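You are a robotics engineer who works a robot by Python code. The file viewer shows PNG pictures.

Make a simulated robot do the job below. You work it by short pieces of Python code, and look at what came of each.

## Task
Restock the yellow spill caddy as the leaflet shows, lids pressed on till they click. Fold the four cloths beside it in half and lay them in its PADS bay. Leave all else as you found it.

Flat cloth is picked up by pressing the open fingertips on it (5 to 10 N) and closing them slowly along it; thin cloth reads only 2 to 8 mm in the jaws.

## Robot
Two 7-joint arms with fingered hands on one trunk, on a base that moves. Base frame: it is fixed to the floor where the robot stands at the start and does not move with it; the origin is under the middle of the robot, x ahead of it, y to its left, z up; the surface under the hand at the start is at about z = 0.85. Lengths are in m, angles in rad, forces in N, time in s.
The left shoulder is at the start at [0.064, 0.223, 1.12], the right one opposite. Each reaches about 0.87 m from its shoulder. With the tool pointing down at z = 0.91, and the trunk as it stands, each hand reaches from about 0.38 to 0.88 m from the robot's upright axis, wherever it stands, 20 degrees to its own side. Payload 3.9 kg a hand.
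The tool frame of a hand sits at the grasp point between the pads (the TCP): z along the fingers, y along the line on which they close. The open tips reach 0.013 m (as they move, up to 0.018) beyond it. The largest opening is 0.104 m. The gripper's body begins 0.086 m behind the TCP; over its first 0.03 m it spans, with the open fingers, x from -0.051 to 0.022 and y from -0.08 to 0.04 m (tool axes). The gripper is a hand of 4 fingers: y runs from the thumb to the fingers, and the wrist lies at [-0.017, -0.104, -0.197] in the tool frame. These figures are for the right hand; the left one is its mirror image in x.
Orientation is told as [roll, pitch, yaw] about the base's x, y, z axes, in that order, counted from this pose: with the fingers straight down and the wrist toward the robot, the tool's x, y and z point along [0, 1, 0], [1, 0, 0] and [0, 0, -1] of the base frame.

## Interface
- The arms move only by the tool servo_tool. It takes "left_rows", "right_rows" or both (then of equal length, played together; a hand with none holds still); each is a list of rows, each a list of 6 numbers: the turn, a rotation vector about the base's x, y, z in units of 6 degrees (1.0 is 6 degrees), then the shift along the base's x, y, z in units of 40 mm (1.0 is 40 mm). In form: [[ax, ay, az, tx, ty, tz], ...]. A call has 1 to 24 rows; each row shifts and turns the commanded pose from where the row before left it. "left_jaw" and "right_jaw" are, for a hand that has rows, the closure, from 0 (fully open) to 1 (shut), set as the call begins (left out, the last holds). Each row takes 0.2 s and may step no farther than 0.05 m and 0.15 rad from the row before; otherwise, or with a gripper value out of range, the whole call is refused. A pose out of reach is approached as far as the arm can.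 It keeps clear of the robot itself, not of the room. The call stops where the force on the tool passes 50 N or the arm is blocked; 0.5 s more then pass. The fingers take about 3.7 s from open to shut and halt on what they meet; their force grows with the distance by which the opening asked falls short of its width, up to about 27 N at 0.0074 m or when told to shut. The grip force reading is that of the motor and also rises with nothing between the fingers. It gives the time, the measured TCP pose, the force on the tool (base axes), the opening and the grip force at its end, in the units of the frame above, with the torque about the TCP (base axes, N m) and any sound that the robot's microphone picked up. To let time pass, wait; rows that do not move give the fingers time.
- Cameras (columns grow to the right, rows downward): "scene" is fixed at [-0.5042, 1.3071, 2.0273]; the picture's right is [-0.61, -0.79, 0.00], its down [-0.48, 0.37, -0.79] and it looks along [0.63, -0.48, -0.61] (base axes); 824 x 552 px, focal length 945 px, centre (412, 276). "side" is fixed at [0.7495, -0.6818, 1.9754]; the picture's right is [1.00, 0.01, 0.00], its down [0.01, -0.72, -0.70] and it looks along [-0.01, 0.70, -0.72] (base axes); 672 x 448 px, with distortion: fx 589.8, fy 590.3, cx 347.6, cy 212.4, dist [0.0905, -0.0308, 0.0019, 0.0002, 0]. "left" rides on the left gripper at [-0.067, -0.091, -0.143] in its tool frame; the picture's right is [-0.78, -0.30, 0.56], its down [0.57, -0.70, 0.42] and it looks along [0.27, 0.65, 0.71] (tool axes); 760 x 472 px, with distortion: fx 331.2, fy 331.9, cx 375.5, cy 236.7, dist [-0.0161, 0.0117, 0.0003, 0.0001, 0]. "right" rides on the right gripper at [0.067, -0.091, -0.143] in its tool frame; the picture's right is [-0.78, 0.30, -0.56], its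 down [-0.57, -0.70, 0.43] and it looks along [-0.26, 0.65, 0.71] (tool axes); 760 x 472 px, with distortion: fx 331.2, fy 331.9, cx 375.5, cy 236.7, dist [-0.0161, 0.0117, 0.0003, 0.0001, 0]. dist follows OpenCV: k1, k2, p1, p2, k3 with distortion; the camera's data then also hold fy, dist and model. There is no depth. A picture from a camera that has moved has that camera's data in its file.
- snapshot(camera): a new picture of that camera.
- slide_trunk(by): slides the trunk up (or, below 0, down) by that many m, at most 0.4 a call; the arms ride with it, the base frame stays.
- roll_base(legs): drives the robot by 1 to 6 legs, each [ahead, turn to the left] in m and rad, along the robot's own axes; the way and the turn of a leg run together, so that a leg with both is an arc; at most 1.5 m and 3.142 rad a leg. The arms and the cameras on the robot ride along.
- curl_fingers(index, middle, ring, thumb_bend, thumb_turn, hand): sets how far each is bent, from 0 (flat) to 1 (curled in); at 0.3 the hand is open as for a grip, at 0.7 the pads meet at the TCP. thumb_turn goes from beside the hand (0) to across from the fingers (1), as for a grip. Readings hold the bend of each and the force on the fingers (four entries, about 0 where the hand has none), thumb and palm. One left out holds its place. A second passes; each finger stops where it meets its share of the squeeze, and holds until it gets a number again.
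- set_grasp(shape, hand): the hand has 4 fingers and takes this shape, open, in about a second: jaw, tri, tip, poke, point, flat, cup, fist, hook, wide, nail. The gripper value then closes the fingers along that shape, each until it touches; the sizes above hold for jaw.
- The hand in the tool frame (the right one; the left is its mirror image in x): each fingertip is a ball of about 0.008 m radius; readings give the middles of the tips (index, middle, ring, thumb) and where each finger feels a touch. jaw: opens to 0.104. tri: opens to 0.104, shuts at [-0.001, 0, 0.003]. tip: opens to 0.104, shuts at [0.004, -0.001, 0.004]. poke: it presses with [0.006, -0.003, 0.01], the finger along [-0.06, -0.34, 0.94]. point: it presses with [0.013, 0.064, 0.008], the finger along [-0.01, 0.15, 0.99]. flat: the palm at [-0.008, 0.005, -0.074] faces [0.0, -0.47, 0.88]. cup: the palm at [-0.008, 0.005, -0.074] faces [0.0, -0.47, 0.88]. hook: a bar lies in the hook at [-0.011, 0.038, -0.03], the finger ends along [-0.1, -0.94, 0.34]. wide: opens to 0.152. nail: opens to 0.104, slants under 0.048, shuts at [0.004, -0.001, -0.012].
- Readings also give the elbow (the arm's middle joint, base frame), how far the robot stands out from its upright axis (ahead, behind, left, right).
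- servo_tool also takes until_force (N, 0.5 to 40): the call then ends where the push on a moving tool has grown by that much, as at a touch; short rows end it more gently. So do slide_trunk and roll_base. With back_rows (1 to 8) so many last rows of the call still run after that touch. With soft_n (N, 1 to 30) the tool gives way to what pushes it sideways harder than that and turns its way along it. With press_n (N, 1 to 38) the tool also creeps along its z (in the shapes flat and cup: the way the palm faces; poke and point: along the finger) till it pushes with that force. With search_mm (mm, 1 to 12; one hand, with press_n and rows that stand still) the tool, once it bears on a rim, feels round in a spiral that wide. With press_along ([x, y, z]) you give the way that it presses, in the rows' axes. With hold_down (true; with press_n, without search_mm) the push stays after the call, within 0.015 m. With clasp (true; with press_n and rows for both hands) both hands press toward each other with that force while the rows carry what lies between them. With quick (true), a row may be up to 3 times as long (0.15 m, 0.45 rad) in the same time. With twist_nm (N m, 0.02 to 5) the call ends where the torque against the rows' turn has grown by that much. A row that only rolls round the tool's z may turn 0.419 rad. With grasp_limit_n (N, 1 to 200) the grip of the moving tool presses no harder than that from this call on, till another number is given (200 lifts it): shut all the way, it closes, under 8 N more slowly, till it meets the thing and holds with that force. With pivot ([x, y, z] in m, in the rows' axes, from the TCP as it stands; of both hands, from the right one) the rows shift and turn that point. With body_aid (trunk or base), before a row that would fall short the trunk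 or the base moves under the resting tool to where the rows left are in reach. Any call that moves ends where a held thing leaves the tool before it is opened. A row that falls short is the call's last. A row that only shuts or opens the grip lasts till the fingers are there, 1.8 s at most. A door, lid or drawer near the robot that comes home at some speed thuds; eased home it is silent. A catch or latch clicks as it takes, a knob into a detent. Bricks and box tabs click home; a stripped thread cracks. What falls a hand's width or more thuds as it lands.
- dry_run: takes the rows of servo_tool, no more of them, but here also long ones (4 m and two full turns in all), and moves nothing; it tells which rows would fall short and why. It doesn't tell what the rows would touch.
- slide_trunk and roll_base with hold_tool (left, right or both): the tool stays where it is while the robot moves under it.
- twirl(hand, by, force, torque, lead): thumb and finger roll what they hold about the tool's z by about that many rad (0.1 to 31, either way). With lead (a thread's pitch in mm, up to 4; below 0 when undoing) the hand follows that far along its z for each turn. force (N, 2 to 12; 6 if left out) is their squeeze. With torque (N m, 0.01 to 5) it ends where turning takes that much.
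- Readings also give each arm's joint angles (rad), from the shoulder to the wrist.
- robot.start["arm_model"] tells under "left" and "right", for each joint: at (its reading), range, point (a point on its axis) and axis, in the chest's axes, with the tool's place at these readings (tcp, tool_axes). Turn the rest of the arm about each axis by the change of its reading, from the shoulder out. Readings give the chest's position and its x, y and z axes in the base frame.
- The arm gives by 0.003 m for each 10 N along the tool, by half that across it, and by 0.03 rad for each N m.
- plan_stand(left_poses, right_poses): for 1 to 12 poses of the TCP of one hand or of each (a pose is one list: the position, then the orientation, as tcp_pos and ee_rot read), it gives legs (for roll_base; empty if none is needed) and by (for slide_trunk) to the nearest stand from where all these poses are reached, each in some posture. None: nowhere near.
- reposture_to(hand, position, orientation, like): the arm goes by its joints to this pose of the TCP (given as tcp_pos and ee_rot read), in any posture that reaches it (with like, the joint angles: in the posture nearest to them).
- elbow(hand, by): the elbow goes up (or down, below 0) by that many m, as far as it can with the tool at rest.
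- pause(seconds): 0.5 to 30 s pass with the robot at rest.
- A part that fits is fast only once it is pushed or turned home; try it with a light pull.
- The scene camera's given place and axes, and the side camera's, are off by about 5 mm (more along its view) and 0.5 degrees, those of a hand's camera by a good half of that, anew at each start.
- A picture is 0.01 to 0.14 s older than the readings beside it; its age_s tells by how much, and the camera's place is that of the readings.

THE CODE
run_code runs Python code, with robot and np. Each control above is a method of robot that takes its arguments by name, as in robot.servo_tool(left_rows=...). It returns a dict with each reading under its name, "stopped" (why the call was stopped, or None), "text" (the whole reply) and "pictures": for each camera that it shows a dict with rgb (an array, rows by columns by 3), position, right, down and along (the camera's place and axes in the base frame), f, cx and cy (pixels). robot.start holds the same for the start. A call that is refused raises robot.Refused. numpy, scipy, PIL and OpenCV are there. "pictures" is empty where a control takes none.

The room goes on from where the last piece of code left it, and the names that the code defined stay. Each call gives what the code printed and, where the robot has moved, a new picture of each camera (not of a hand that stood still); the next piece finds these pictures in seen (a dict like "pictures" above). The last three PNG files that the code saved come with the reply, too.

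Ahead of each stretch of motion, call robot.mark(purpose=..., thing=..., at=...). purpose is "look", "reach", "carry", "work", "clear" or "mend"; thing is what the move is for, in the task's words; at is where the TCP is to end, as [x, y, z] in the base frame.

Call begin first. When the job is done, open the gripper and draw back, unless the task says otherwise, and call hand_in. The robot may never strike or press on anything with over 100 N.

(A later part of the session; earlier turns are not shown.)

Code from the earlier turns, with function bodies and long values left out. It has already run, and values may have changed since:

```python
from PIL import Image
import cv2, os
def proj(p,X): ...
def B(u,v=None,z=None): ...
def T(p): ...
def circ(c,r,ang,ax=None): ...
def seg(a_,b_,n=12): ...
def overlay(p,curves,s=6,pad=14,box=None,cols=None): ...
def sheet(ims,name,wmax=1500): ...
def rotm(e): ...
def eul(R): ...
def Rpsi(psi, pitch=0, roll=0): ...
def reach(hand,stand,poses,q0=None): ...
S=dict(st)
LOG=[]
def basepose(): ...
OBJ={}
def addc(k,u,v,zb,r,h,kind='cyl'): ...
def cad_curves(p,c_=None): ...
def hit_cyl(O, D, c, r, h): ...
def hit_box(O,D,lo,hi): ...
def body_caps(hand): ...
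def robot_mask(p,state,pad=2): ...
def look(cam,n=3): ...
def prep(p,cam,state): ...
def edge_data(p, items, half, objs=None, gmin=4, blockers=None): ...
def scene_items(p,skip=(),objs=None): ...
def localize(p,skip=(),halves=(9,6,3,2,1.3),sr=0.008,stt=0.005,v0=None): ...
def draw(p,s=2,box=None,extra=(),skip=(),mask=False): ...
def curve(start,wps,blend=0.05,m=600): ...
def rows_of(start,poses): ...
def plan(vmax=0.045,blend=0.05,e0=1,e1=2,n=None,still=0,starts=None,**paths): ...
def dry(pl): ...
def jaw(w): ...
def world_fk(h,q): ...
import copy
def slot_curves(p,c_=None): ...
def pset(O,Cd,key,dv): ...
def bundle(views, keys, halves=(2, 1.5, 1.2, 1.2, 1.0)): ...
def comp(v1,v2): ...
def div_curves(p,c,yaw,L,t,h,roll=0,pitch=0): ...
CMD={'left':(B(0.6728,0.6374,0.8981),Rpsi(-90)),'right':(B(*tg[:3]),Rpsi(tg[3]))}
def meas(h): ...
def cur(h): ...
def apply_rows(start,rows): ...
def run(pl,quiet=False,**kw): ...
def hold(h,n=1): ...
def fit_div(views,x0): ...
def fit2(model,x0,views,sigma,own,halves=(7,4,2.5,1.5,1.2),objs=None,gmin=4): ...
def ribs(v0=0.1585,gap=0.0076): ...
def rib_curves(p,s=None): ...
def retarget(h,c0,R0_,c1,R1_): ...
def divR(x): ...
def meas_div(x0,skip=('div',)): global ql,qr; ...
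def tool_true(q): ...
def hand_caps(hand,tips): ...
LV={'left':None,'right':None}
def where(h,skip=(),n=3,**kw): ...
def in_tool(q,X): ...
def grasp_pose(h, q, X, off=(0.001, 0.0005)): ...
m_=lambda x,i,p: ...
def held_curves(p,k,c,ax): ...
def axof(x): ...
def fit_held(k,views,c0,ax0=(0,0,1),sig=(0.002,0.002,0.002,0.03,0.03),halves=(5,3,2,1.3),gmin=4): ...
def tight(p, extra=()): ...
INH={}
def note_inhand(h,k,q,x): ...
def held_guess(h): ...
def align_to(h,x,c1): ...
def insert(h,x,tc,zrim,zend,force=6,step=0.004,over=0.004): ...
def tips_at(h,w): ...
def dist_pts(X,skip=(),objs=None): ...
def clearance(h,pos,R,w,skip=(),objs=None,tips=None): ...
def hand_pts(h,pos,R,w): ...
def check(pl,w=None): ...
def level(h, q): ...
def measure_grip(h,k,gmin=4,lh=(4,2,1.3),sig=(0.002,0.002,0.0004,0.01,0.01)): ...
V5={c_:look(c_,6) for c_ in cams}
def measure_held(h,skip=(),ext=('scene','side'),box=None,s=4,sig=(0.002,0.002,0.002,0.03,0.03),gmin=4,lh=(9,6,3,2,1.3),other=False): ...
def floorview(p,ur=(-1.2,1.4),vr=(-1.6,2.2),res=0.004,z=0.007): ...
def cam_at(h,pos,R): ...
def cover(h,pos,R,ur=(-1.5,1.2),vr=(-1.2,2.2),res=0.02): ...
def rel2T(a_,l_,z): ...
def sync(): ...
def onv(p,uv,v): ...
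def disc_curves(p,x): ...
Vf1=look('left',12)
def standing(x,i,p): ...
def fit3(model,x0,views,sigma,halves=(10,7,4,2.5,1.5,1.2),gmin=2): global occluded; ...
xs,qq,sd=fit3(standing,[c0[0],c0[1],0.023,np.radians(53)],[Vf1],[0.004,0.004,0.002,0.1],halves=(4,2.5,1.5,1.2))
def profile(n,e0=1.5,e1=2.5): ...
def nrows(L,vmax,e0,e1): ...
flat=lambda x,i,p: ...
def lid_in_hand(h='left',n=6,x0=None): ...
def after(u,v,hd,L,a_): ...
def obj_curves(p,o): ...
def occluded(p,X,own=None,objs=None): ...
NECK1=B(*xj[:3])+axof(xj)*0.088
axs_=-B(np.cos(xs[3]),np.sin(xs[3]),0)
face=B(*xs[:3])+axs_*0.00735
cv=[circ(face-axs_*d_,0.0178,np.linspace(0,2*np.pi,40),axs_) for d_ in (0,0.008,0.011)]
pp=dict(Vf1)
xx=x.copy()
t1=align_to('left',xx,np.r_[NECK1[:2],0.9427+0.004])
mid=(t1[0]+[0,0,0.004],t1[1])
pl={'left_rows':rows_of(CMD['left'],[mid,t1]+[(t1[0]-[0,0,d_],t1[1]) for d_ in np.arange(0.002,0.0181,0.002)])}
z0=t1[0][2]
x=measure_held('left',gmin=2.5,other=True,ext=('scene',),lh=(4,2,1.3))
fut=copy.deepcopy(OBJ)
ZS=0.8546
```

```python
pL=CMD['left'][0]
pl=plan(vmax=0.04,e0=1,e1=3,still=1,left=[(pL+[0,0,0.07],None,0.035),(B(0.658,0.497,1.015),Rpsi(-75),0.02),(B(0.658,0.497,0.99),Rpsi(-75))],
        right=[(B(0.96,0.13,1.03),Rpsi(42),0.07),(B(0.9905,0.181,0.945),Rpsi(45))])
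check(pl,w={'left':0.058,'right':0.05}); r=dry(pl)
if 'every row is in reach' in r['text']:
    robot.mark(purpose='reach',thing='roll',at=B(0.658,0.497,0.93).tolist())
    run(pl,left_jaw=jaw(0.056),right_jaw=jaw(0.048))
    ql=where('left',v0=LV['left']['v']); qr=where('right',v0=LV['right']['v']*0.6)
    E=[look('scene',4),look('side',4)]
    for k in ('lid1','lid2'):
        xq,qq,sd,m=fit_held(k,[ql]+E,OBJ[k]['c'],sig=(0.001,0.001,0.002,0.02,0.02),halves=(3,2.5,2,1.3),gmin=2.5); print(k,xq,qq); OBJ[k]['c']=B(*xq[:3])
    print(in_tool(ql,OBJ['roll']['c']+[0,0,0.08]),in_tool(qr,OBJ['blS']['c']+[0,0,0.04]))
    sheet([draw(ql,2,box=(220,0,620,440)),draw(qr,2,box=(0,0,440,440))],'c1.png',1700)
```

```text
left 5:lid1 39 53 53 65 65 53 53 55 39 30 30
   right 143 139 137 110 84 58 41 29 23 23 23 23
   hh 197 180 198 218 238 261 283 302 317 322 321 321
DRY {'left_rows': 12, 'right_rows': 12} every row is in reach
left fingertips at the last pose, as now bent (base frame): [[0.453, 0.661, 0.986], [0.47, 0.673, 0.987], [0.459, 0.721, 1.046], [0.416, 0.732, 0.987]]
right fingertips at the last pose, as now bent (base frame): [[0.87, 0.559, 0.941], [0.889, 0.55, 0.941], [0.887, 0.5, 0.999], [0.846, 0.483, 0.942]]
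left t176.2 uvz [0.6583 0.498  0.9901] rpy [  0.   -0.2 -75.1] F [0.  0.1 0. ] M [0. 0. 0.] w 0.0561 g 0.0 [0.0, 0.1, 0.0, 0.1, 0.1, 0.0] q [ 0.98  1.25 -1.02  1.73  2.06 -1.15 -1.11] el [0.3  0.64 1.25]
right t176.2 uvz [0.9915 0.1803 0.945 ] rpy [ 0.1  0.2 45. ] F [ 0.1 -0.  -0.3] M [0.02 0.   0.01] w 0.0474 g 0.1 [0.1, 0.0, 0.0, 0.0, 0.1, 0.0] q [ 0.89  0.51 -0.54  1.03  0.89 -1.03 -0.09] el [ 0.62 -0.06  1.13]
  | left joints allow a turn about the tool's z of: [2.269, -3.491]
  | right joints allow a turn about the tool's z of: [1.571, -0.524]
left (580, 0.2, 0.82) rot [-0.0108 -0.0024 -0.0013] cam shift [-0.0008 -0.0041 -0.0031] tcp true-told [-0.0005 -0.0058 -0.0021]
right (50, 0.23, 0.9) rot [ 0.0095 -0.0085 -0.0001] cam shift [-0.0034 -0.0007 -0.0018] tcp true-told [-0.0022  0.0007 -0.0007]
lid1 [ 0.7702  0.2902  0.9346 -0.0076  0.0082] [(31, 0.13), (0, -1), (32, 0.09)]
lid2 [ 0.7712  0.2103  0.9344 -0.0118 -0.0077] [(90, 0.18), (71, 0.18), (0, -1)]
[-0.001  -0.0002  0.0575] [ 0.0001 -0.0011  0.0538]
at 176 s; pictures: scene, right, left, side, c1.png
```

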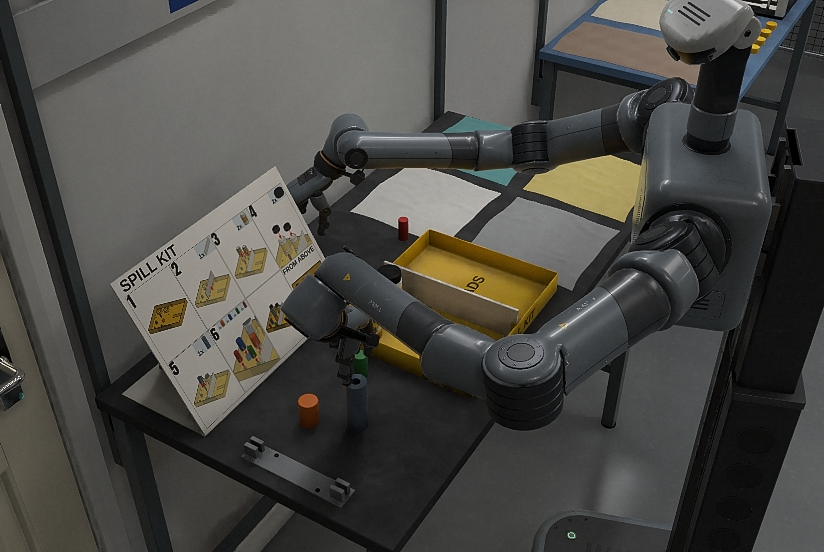

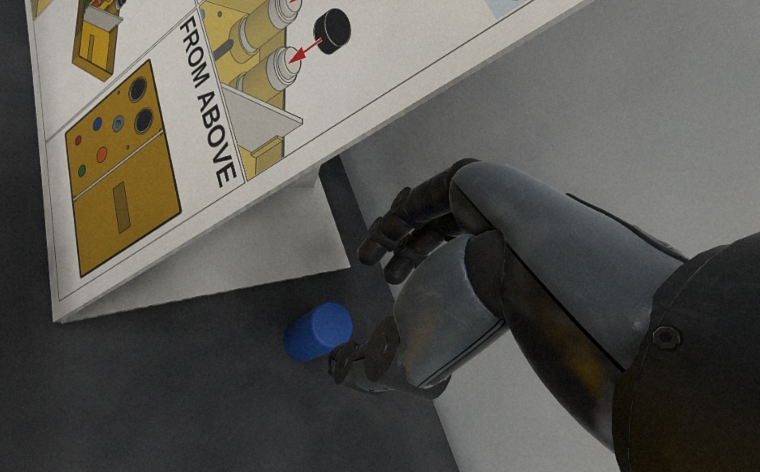

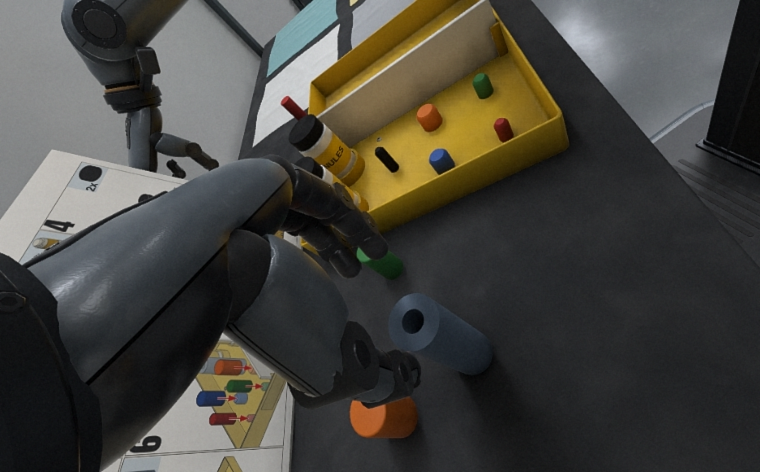

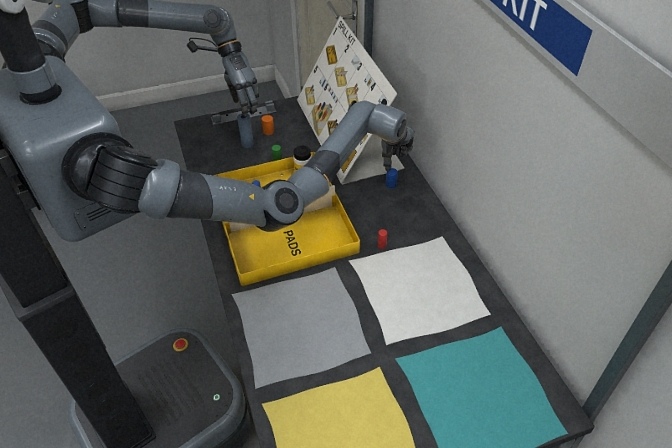

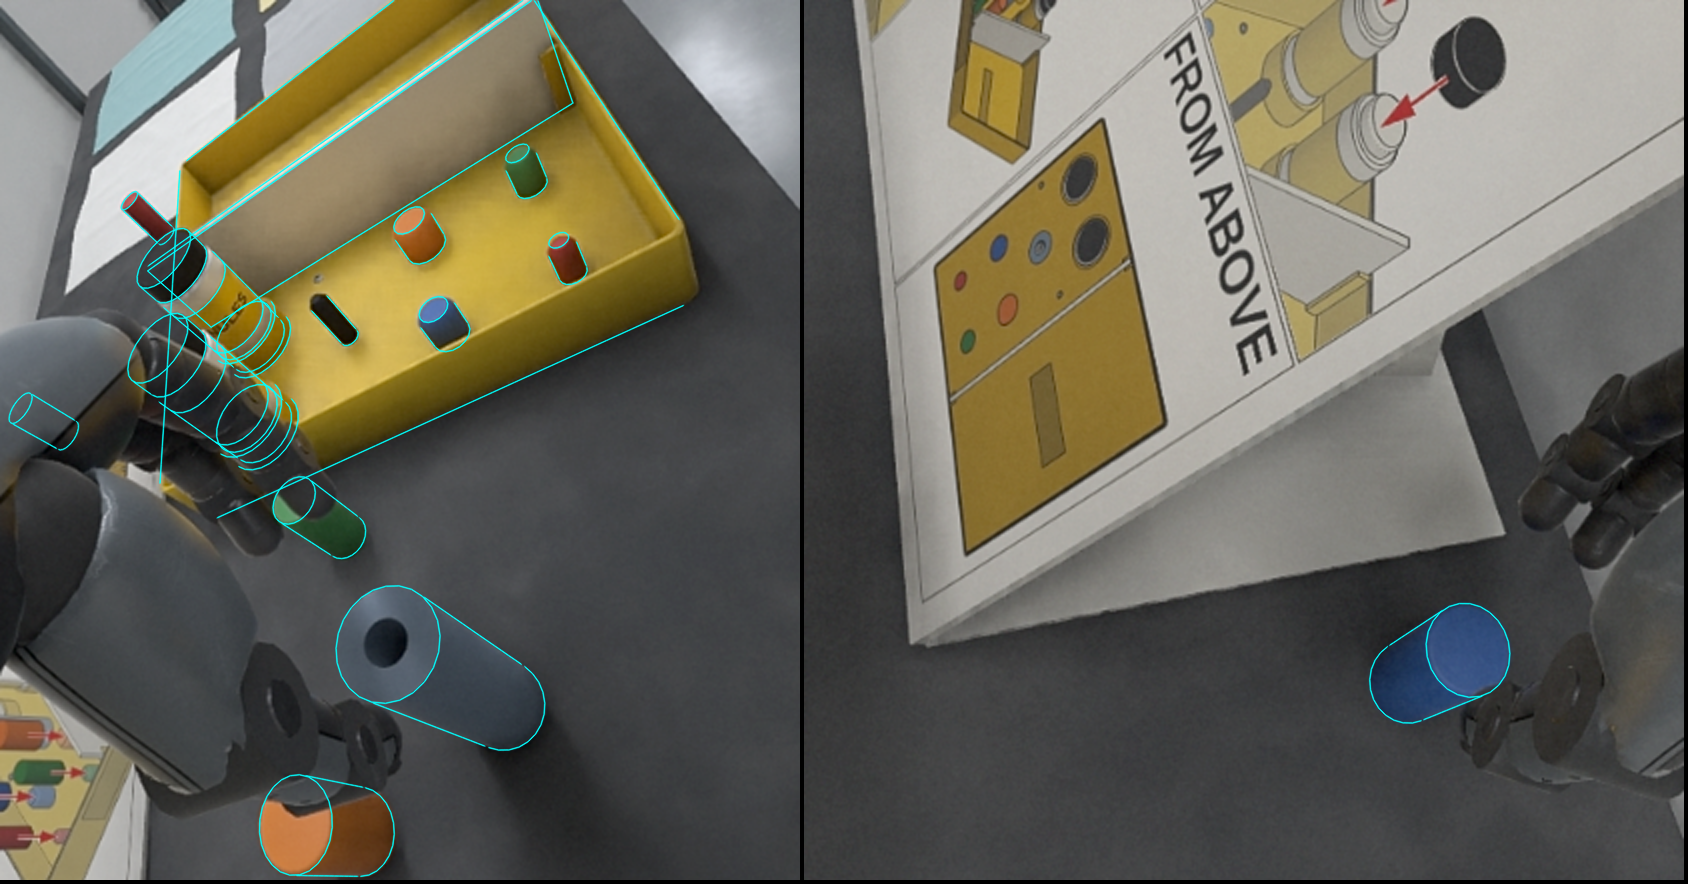

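```python
gl=grasp_pose('left',ql,OBJ['roll']['c']+[0,0,0.080],(0.0008,0.0))
run(plan(vmax=0.018,blend=0.01,left=[(gl[0]+[0,0,0.04],None),gl]),quiet=True)
run(hold('left'),left_jaw=1.0,grasp_limit_n=10); print(S['left_fingertips'])
Image.fromarray(measure_grip('left','roll')).save('c2.png')
def carry_to(h,peg,ztop,gap=0.009,Rg=None,e_=None):
    Rg=CMD[h][1] if Rg is None else Rg
    return np.r_[peg[:2],ztop+gap]-Rg@INH[h][1]-e_,Rg
pg,Rg=carry_to('left',OBJ['bkP']['c'],0.8946,e_=B(-0.001,-0.007,-0.001))
pL=CMD['left'][0]
pl=plan(vmax=0.04,e0=2,e1=3,still=2,left=[(pL+[0,0,0.085],None,0.04),(np.r_[pg[:2],1.015],Rg,0.025),(pg,Rg)]); check(pl)
robot.mark(purpose='carry',thing='roll',at=(pg-[0,0,0.048]).tolist())
r=run(pl)
if not r['stopped']: x=measure_held('left',box=(330,220,540,430),sig=(0.002,0.002,0.001,0.03,0.03)); print(T(OBJ['bkP']['c']))
```

```text
left t179.5 uvz [0.6554 0.4966 0.9326] rpy [  0.    0.  -75.1] F [-0.6 -0.3 -0.2] M [ 0.01 -0.07  0.03] w 0.0294 g 7.2 [2.5, 3.0, 0.1, 0.0, 5.4, 0.0] q [ 0.91  1.18 -1.05  1.68  2.   -1.08 -1.17] el [0.31 0.64 1.22]
  | left joints allow a turn about the tool's z of: [2.269, -3.491]
[[-0.0092, 0.0199, 0.0044], [0.0108, 0.0209, 0.0043], [0.0303, -0.007, -0.0579], [0.0001, -0.0249, 0.0022]]
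left (433, 0.23, 0.83) rot [-0.0118 -0.     -0.0006] cam shift [-0.0002 -0.0039 -0.0026] tcp true-told [-0.0003 -0.0056 -0.0018]
roll [0.6562 0.4916 0.8503 0.016  0.0082] [-0.0008  0.0002 -0.0002] [(35, 0.08)] [0.0002 0.0002 0.0006 0.0021 0.0027]
  in hand [ 0.0014 -0.0013  0.0805] [ 0.0146  0.0076 -0.9999]
   left 67 84 116 113 107 86 70 66 64 48 41 41 41
   held 45 45 56 64 43 39 41 36 35 20:bkP 10:bkP 10:bkP 10:bkP
   hh 327 324 312 278 242 207 174 144 124 119 120 120 120
left t182.2 uvz [0.6967 0.2559 0.985 ] rpy [  0.1   0.1 -75. ] F [-0.2 -0.  -0.3] M [ 0.03 -0.04  0.02] w 0.0276 g 9.6 [4.2, 4.8, 0.0, 0.0, 8.9, 0.0] q [ 1.17  0.83 -1.22  1.87  1.65 -0.92 -0.48] el [0.41 0.58 1.23]
  | left joints allow a turn about the tool's z of: [2.793, -2.967]
left (335, 0.31, 0.83) rot [-0.0128 -0.0025 -0.0012] cam shift [-0.004  -0.0038 -0.0021] tcp true-told [-0.0037 -0.0058 -0.001 ]
  carried guess [0.6944 0.2509 0.9035] [0.0119 0.0078]
  hand cam      [0.6957 0.2486 0.8981 0.0278 0.0047] [(40, 0.09)] [0.0003 0.0002 0.001  0.0026 0.0041]
  all cams      [0.6941 0.2499 0.9035 0.0152 0.0252] [(40, 0.26), (4, 0.34), (11, 0.35)] [0.0002 0.0003 0.0007 0.0023 0.0043]
  in hand [ 0.0009 -0.0004  0.0805] [ 0.0223 -0.0084 -0.9997]
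[0.6976 0.2505 0.8535]
at 182 s; pictures: scene, left, side, c2.png, c1.png
```

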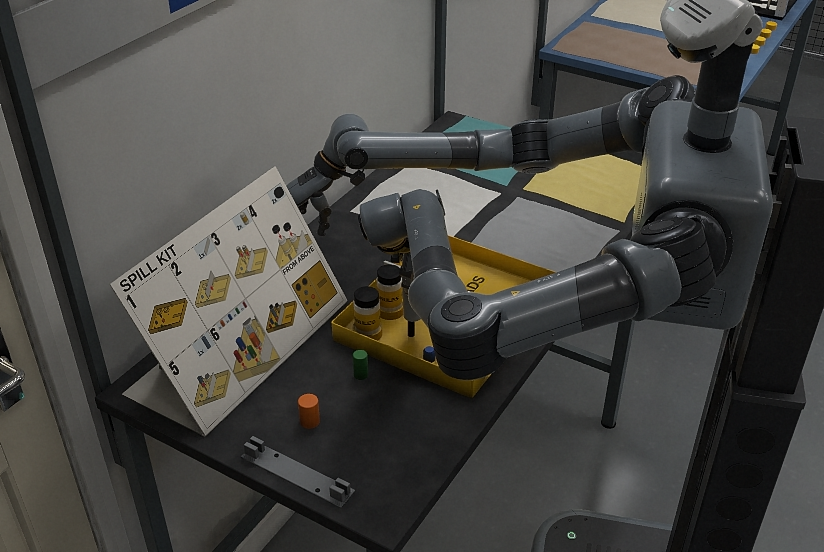

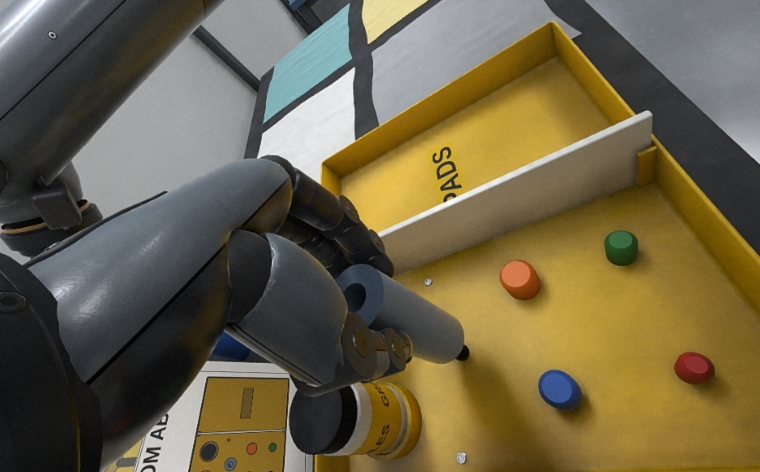

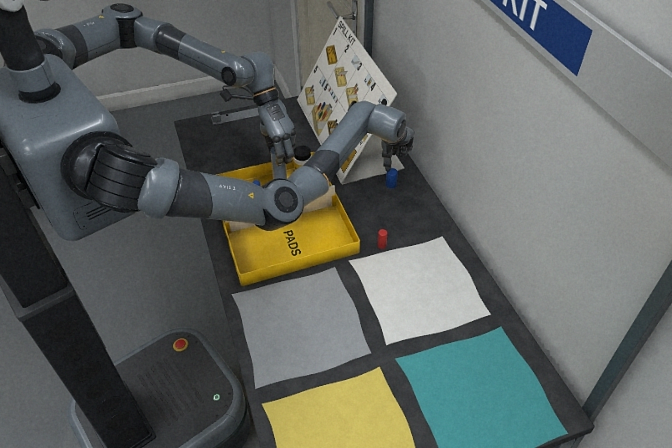

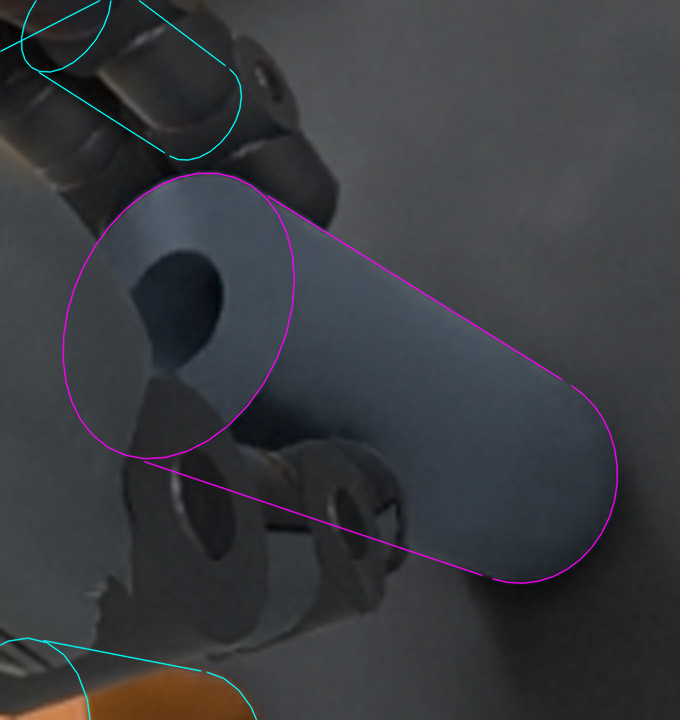

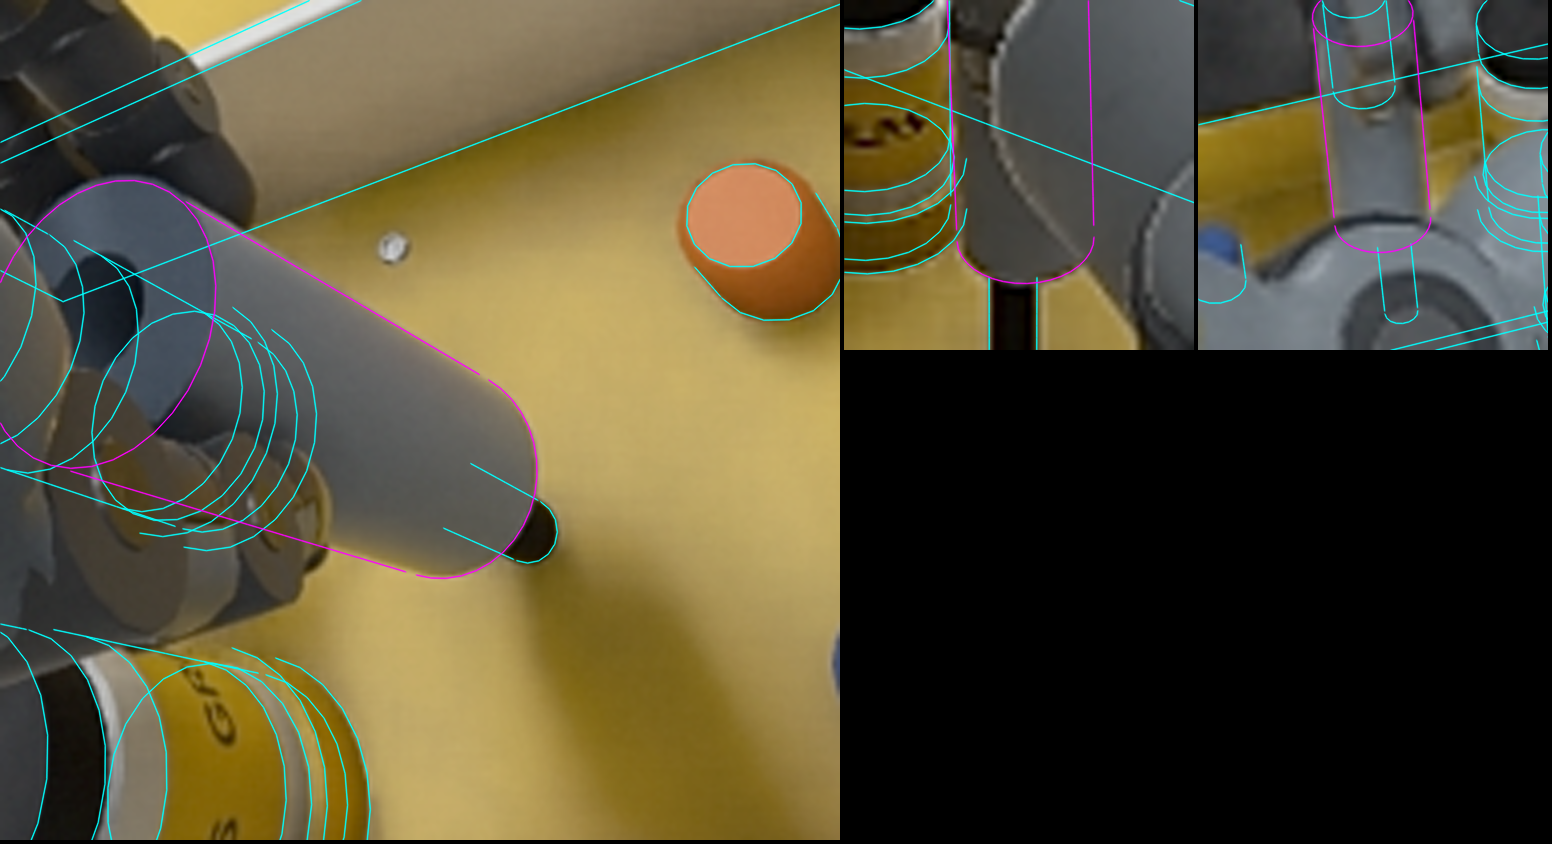

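```python
xz,qq,sd,m=fit_held('roll',[LV['left']],B(*x[:3]),axof(x),sig=(0.002,0.002,0.00003,0.03,0.03),halves=(2.5,2,1.3)); print(xz,qq)
xx=(x+xz)/2
insert('left',xx,OBJ['bkP']['c'],0.8946,ZS,force=5);
```

```text
[0.6941 0.25   0.9035 0.0147 0.0224] [(40, 0.21)]
left t185.5 uvz [0.6995 0.2546 0.9349] rpy [  1.5   1.  -75. ] F [0.2 0.7 4.5] M [ 0.04 -0.01  0.01] w 0.0279 g 9.5 [4.2, 4.9, 0.0, 0.0, 9.9, 0.0] q [ 1.11  0.77 -1.28  1.81  1.55 -0.86 -0.51] el [0.41 0.57 1.2 ]
  | left joints allow a turn about the tool's z of: [2.793, -3.142]
  bottom now at about 0.8534 (rim 0.8946, seat 0.8546)
at 186 s; pictures: scene, left, side
```

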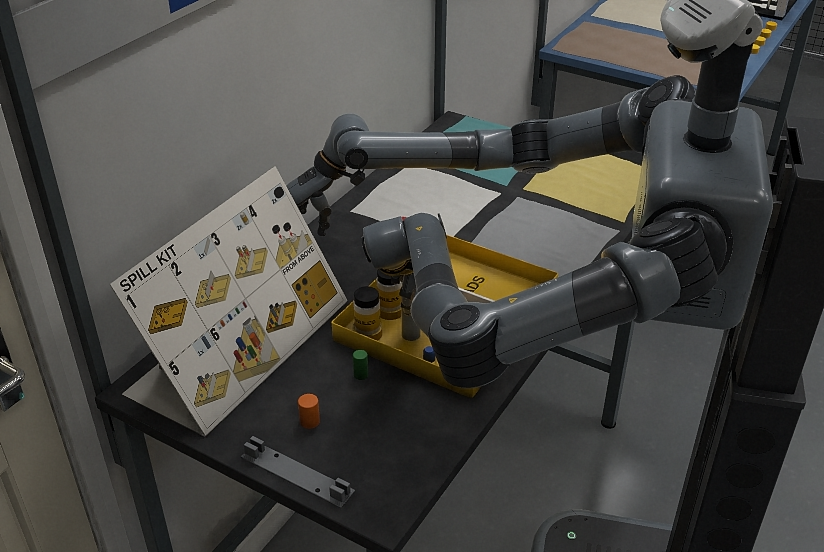

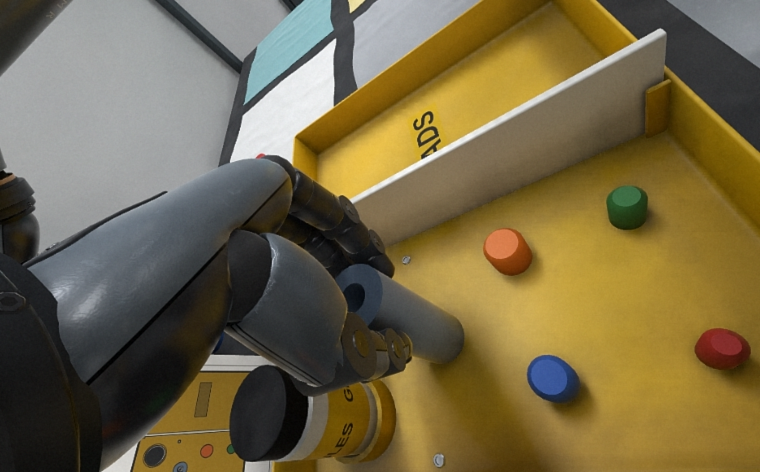

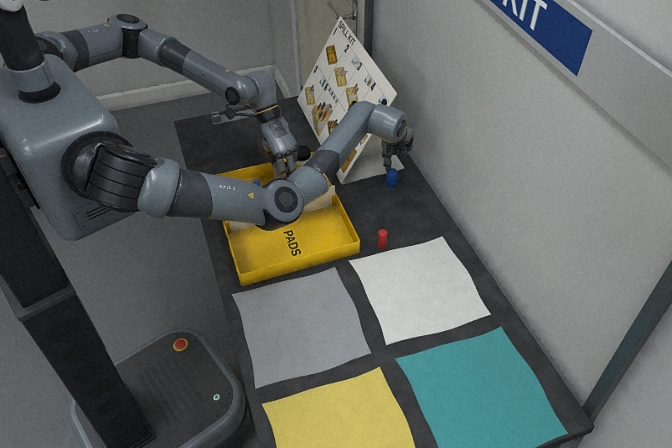

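```python
stt=[l for l in LOG if abs(l.get('time',0)-72.3)<0.06][0]
pv=localize(V5['left'],skip=tuple(k for k in OBJ if OBJ[k]['kind'] not in('peg','div')),v0=LV['left']['v'])
posR=np.array(stt['right_tcp_pos'])+B(-0.002,0,0.002); RR=rotm(stt['right_ee_rot'])
def toolplane(p,pos,R,xt,caps,res=0.0002):
    ys=np.arange(-0.08,0.08,res); zs=np.arange(-0.13,0.03,res); Y,Z=np.meshgrid(ys,zs)
    pts=np.stack([np.full(Y.size,xt),Y.ravel(),Z.ravel()],1)@R.T+pos
    uv=proj(p,pts).astype(np.float32)
    im=np.ascontiguousarray(cv2.remap((255*(p['rgb']/255.)**0.55).astype(np.uint8),uv[:,0].reshape(Y.shape),uv[:,1].reshape(Y.shape),cv2.INTER_CUBIC))
    px=lambda y,z:(int((y+0.08)/res),int((z+0.13)/res))
    for y in np.arange(-0.08,0.08,0.02):
        for z in np.arange(-0.12,0.03,0.02): cv2.drawMarker(im,px(y,z),(255,0,255) if abs(y)>1e-6 and abs(z)>1e-6 else (0,255,0),cv2.MARKER_CROSS,6,1)
    for a_,b_,r_ in caps:
        for c_ in (a_,b_): cv2.circle(im,px(c_[1],c_[2]),int(r_/res),(0,255,255),1)
    return im
caps=hand_caps('right',stt['right_fingertips'])
sheet([toolplane(pv,posR,RR,0.011,caps[:3]),toolplane(pv,posR,RR,0.0,caps[9:])],'c1.png',1700); print(stt['right_fingertips'])
```

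```text
[[0.0092, 0.0243, 0.0037], [-0.011, 0.0239, 0.0042], [-0.0299, -0.0051, -0.0641], [0.0, -0.0311, 0.0025]]
at 186 s; pictures: c1.png
```

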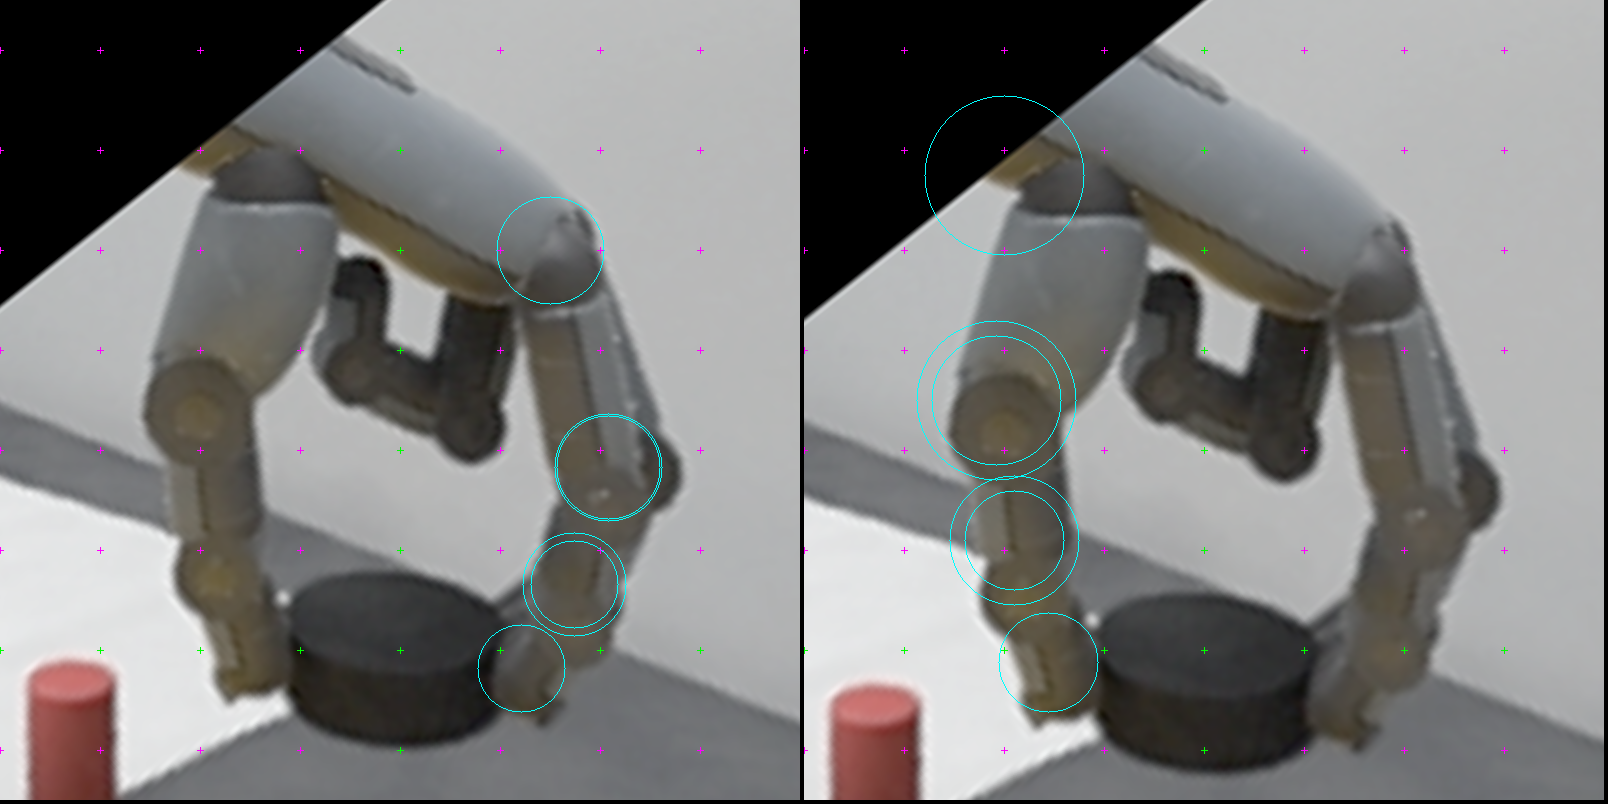

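```python
_hand_caps_mask=hand_caps
def hand_caps2(hand,tips):
    s=1 if hand=='right' else -1; caps=[]
    for i,xm in enumerate((0.012,-0.011,-0.035)):
        tp=np.array(tips[i]); f_=np.clip((0.06-tp[1])/0.052,-0.5,1.3)
        M=np.array([s*xm,0.031+0.002*(i==1),-0.078]); Pp=np.array([(s*xm+tp[0])/2,0.054-0.017*f_+0.003*(i==1),-0.036+0.008*f_]); Dd=np.array([tp[0],0.061-0.038*f_,-0.016+0.012*f_])
        if tp[2]<-0.03: Pp=np.array([s*xm,0.02,-0.035]); Dd=np.array([tp[0],-0.005,-0.045])
        caps+=[(M,Pp,0.0095),(Pp,Dd,0.0085),(Dd,tp,0.0085)]
    tp=np.array(tips[3]); f_=(tp[1]+0.06)/0.051
    M=np.array([s*0.005,-0.027,-0.09]); Pp=np.array([s*0.003,-0.05+0.018*f_,-0.046]); Dd=np.array([0,-0.058+0.036*f_,-0.014])
    return caps+[(M,Pp,0.014),(Pp,Dd,0.010),(Dd,tp,0.009)]
def clearance(h,pos,R,w,skip=(),objs=None,tips=None):
    s=1 if h=='right' else -1; cam=np.array([s*0.067,-0.091,-0.143])
    caps=hand_caps2(h,tips or tips_at(h,w))+body_caps(h)+[(cam,cam+[-s*0.02,-0.01,-0.015],0.025)]
    X=np.concatenate([seg(a_,b_,6) for a_,b_,r_ in caps])@R.T+pos; rr=np.repeat([c_[2] for c_ in caps],7)
    d_={k:(v-rr).min() for k,v in dist_pts(X,skip,objs).items()}; k=min(d_,key=d_.get); return round(float(d_[k])*1000),k
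for k,h,pss in [('or','left',(-50,-45,-40,-35,-10,0,10,20,30)),('gr','left',(-40,-35,-30,-25,-20,0)),('bl','right',(-10,0,35,40,45,50)),('rd','right',(20,30,40,50))]:
    w=2*OBJ[k+'S']['r']; print(k,h)
    for ps in pss:
        P_=(*T(fut[k+'S']['c'])[:2],0.895,ps); e,m,j,el,q=reach(h,basepose(),[P_])[0]
        print('  ',ps,[clearance(h,fut[k+'S']['c']+[0,0,0.040],Rpsi(ps),w+dw,(k+'S',k+'P'),fut) for dw in (-0.004,0.006)],'ik %.2f'%(m if e<0.002 else -1),el.round(2))
```

```text
or left
   -50 [(1, 'div'), (0, 'div')] ik 0.48 [0.28 0.47 1.01]
   -45 [(3, 'div'), (2, 'div')] ik 0.47 [0.28 0.46 1.  ]
   -40 [(5, 'div'), (4, 'div')] ik 0.46 [0.27 0.46 1.  ]
   -35 [(7, 'roll'), (6, 'div')] ik 0.46 [0.27 0.45 1.  ]
   -10 [(5, 'roll'), (5, 'roll')] ik 0.49 [0.25 0.41 0.98]
   0 [(7, 'roll'), (6, 'roll')] ik 0.53 [0.25 0.39 0.98]
   10 [(2, 'roll'), (1, 'roll')] ik 0.52 [0.25 0.38 0.98]
   20 [(1, 'roll'), (-1, 'roll')] ik 0.44 [0.26 0.37 0.98]
   30 [(3, 'roll'), (2, 'roll')] ik 0.37 [0.26 0.35 0.98]
gr left
   -40 [(6, 'div'), (5, 'div')] ik 0.25 [0.21 0.46 1.  ]
   -35 [(8, 'div'), (7, 'div')] ik 0.25 [0.2  0.46 0.99]
   -30 [(11, 'orS'), (9, 'orS')] ik 0.26 [0.2  0.45 0.99]
   -25 [(9, 'orS'), (8, 'orS')] ik 0.27 [0.19 0.44 0.99]
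   -20 [(9, 'orS'), (7, 'orS')] ik 0.28 [0.19 0.43 0.99]
   0 [(9, 'wall'), (6, 'wall')] ik 0.35 [0.18 0.4  0.98]
bl right
   -10 [(3, 'roll'), (1, 'roll')] ik 0.28 [ 0.38 -0.    0.99]
   0 [(7, 'roll'), (6, 'roll')] ik 0.35 [ 0.39 -0.02  0.98]
   35 [(7, 'roll'), (7, 'roll')] ik 0.52 [ 0.41 -0.08  0.98]
   40 [(9, 'roll'), (9, 'roll')] ik 0.50 [ 0.41 -0.08  0.99]
   45 [(9, 'wall'), (7, 'wall')] ik 0.48 [ 0.42 -0.09  0.99]
   50 [(8, 'wall'), (6, 'wall')] ik 0.47 [ 0.43 -0.1   0.99]
rd right
   20 [(11, 'wall'), (9, 'wall')] ik 0.47 [ 0.35 -0.06  0.98]
   30 [(13, 'wall'), (10, 'wall')] ik 0.45 [ 0.36 -0.08  0.98]
   40 [(13, 'wall'), (11, 'wall')] ik 0.40 [ 0.37 -0.09  0.98]
   50 [(10, 'wall'), (8, 'wall')] ik 0.37 [ 0.39 -0.11  0.98]
at 186 s; pictures: none, as the robot has not moved
```

```python
robot.mark(purpose='clear',thing='roll',at=B(0.70,0.255,1.0).tolist())
run({'left_rows':[[0,0,0,0,0,0.06]]+[[0]*6]*3},left_jaw=jaw(0.052),quiet=True)
del INH['left']; OBJ['roll']['c']=np.r_[OBJ['bkP']['c'][:2],ZS]; OBJ['bkP']['hidden']=True; OBJ['roll']['on']='bkP'
pL=CMD['left'][0]
pl=plan(vmax=0.04,e0=1,e1=3,still=1,left=[(pL+[0,0,0.07],None,0.03),(B(0.7315,0.534,1.0),Rpsi(-37),0.05),(B(0.7315,0.534,0.94),Rpsi(-37))]); check(pl,w={'left':0.052})
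robot.mark(purpose='reach',thing='orange and blue sleeves',at=B(0.7315,0.534,0.892).tolist())
run(pl)
ql=where('left',v0=LV['left']['v']); qr=where('right',v0=LV['right']['v'],halves=(3,2,1.3),sr=0.006)
xq,qq,sd,m=fit_held('roll',[ql,look('scene',4),look('side',4)],OBJ['roll']['c'],halves=(3,2,1.3)); print('roll',xq,qq)
print(in_tool(ql,OBJ['orS']['c']+[0,0,0.04]),in_tool(qr,OBJ['blS']['c']+[0,0,0.04]))
sheet([draw(ql,2,box=(300,0,760,440))],'c1.png',1700)
```

```text
left 5:roll 27 37 44 55 77 92 93 86 60 41 32 32
   hh 124 118 134 161 186 215 245 277 312 328 332 335 335
left t189.6 uvz [0.7304 0.5349 0.9382] rpy [  0.    0.2 -37. ] F [-0.1 -0.2  0.1] M [ 0.04 -0.01  0.02] w 0.0516 g 0.0 [0.0, 0.0, 0.0, 0.0, 0.0, 0.0] q [ 0.97  1.16 -1.15  1.63  1.7  -0.75 -0.46] el [0.32 0.63 1.23]
  | left joints allow a turn about the tool's z of: [1.396, -3.316]
left (258, 0.34, 0.76) rot [-0.0109 -0.0003 -0.0015] cam shift [ 0.0008 -0.0047 -0.0025] tcp true-told [ 0.0009 -0.0064 -0.0024]
right (48, 0.17, 0.9) rot [ 0.0043 -0.0028  0.0001] cam shift [-0.002   0.0004 -0.0019] tcp true-told [-0.0016  0.001  -0.0015]
roll [ 0.6972  0.2518  0.8552  0.0062 -0.0109] [(23, 0.14), (56, 0.13), (21, 0.31)]
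[ 0.0005 -0.0005  0.0453] [-0.0005 -0.0012  0.053 ]
at 190 s; pictures: scene, left, side, c1.png
```

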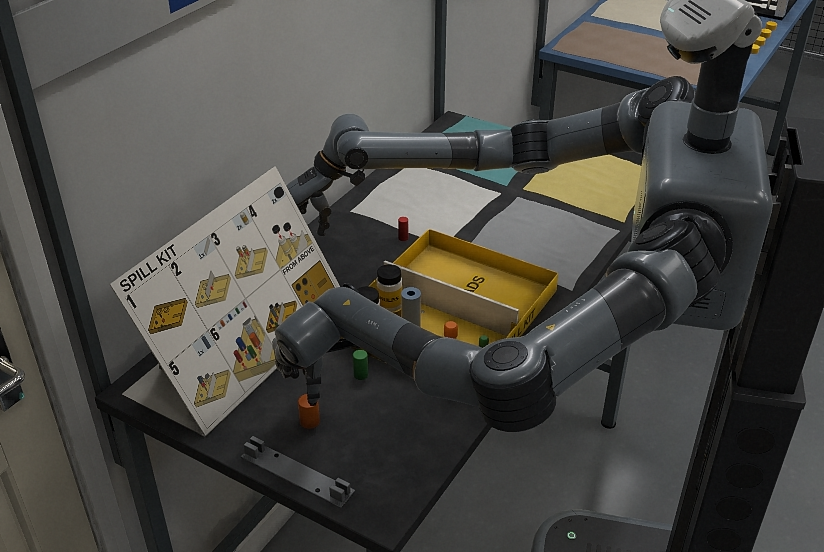

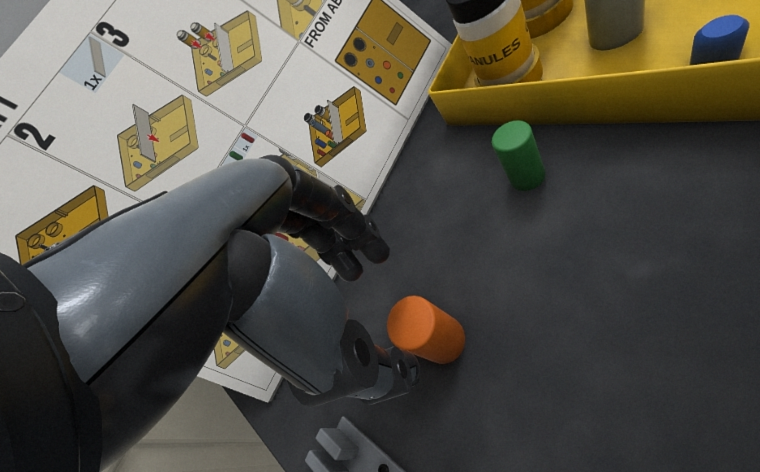

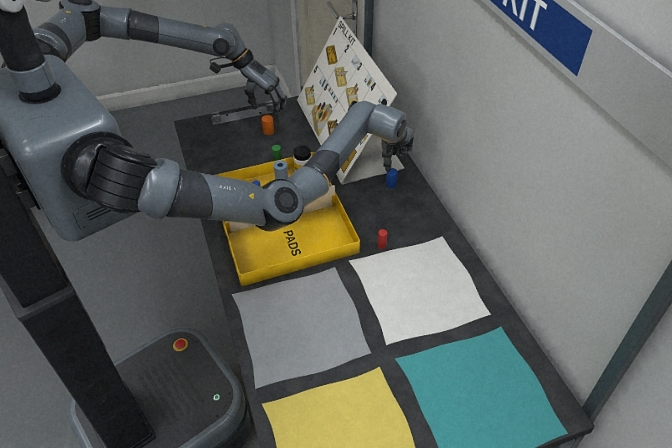

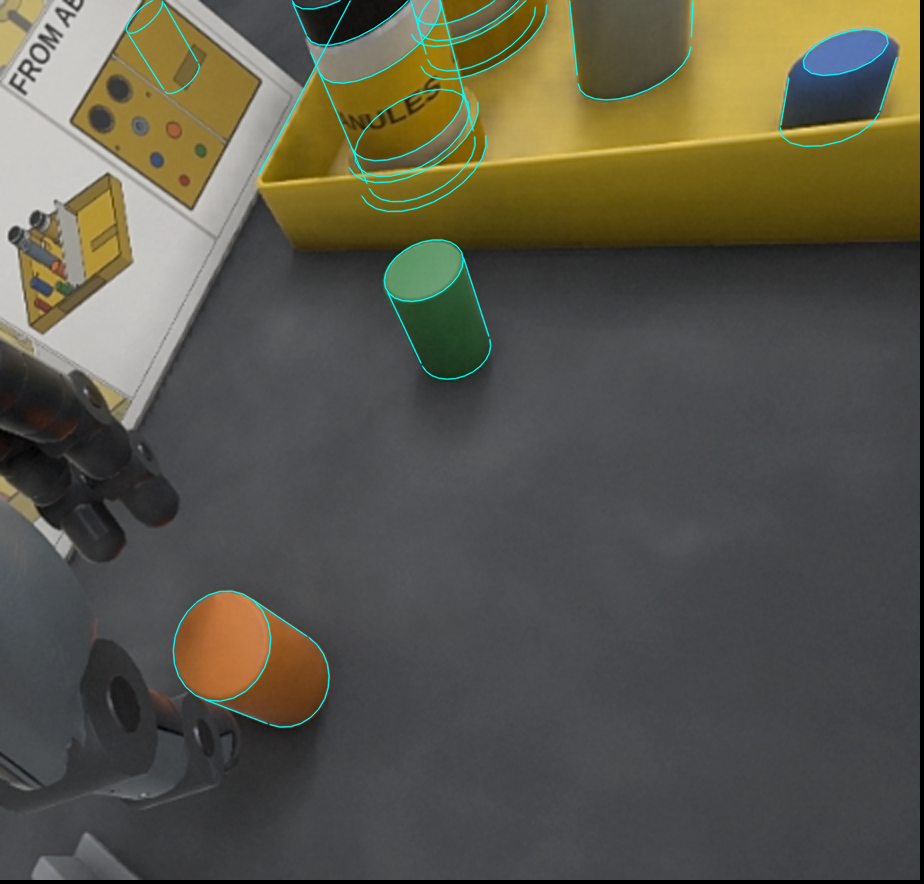

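```python
OBJ['roll']['c']=B(0.6974,0.2512,0.8548)
gl=grasp_pose('left',ql,OBJ['orS']['c']+[0,0,0.039],(0.0008,0.0)); gr=grasp_pose('right',qr,OBJ['blS']['c']+[0,0,0.041],(0.0018,0.0))
run(plan(vmax=0.018,blend=0.01,left=[(gl[0]+[0,0,0.03],None),gl],right=[(gr[0]+[0,0,0.03],None),gr]),quiet=True)
run({**hold('left'),**hold('right')},left_jaw=1.0,right_jaw=1.0,grasp_limit_n=7); print(S['left_fingertips'],S['right_fingertips'])
sheet([measure_grip('left','orS',sig=(0.002,0.002,0.00005,0.02,0.02)),measure_grip('right','blS',sig=(0.002,0.002,0.00005,0.02,0.02))],'c2.png')
ZP=0.8795
pg,Rg=carry_to('left',OBJ['orP']['c'],ZP,gap=0.008,e_=B(-0.003,-0.006,-0.001))
pL=CMD['left'][0]; pR=CMD['right'][0]
pl=plan(vmax=0.04,e0=2,e1=3,still=2,left=[(pL+[0,0,0.10],None,0.05),(B(0.62,0.36,1.0),Rg,0.06),(np.r_[pg[:2],0.995],Rg,0.035),(pg,Rg)],right=[(pR+[0,0,0.075],None,0.04),(B(0.88,0.07,1.01),Rpsi(50),0.08),(B(0.76,0.01,1.01),Rpsi(55))]); check(pl); r=dry(pl)
```

```text
left t192.9 uvz [0.7298 0.5341 0.893 ] rpy [  0.1   0.2 -37.1] F [ 0.1 -0.   0.6] M [0.03 0.01 0.  ] w 0.0234 g 6.5 [3.8, 2.8, 0.0, 0.0, 6.4, 0.1] q [ 0.93  1.09 -1.19  1.55  1.68 -0.68 -0.51] el [0.33 0.63 1.21]
right t192.9 uvz [0.9894 0.1808 0.8935] rpy [ 0.1  0.1 45. ] F [ 0.3 -0.1  0.1] M [0.   0.01 0.01] w 0.0219 g 5.2 [1.5, 3.8, 0.1, 0.1, 5.1, 0.0] q [ 0.87  0.45 -0.56  0.91  0.89 -0.91 -0.15] el [ 0.61 -0.05  1.12]
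  | left joints allow a turn about the tool's z of: [1.222, -0.175]
  | right joints allow a turn about the tool's z of: [1.396, -0.349]
[[-0.0073, 0.0178, 0.0044], [0.0107, 0.0193, 0.0034], [0.0305, -0.0059, -0.0582], [0.0005, -0.025, 0.003]] [[0.0085, 0.017, 0.0041], [-0.011, 0.0167, 0.0038], [-0.03, -0.0071, -0.0588], [-0.0005, -0.0228, 0.0025]]
left (84, 0.31, 0.74) rot [-0.0039 -0.0128  0.0046] cam shift [-0.0004 -0.009  -0.0049] tcp true-told [ 0.0014 -0.0091 -0.0035]
orS [ 0.7302  0.5284  0.8505 -0.0119 -0.0057] [-0.0009 -0.0004  0.    ] [(37, 0.09)] [0.0001 0.0001 0.     0.0028 0.0035]
  in hand [ 0.0019 -0.0031  0.039 ] [-0.0051  0.0025 -1.    ]
numpy/_core/fromnumeric.py:3860: RuntimeWarning: Mean of empty slice.
  return _methods._mean(a, axis=axis, dtype=dtype,
numpy/_core/_methods.py:144: RuntimeWarning: invalid value encountered in scalar divide
  ret = ret.dtype.type(ret / rcount)
code16:129: RuntimeWarning: Mean of empty slice.
  q=adj(p,v); q['v']=v; r=np.abs(((proj(q,X)-e_)*n).sum(1)); q['q']=(len(r),round(float(np.median(r)),2),round(float((r<0.6).mean()),2)); return q
right (0, nan, nan) rot [-0.  0.  0.] cam shift [-0.  0. -0.] tcp true-told [-0. -0. -0.]
blS [0.9892 0.1784 0.8505 0.0424 0.0234] [ 0.0005 -0.0023  0.    ] [(37, 0.09)] [0.0001 0.0001 0.0001 0.003  0.0041]
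  in hand [-0.0016 -0.0018  0.043 ] [-0.0115  0.0445 -0.9989]
   left 103 110 121 115 99 92 94 90 67 48 36 33 28 13:roll 6:roll 6:roll 6:roll
   right 35 30 21 21 38 54 75 100 107 105 104 104 105 106 105 105 105
   held 113 107 119 98 120 85 106 76 85 79 74 91 76 100 68 88 66 79 49 73 31 73 32 73 34 76 20:orP 74 10:orP 74 10:orP 74 10:orP 74
   hh 333 332 329 320 311 302 293 279 256 229 200 171 161 161 161 161 161
DRY {'left_rows': 17, 'right_rows': 17} every row is in reach
left fingertips at the last pose, as now bent (base frame): [[0.536, 0.412, 0.922], [0.542, 0.43, 0.923], [0.524, 0.455, 0.986], [0.497, 0.432, 0.924]]
right fingertips at the last pose, as now bent (base frame): [[0.704, 0.296, 1.006], [0.722, 0.291, 1.006], [0.735, 0.264, 1.069], [0.702, 0.255, 1.007]]
at 193 s; pictures: scene, right, left, side, c2.png
```

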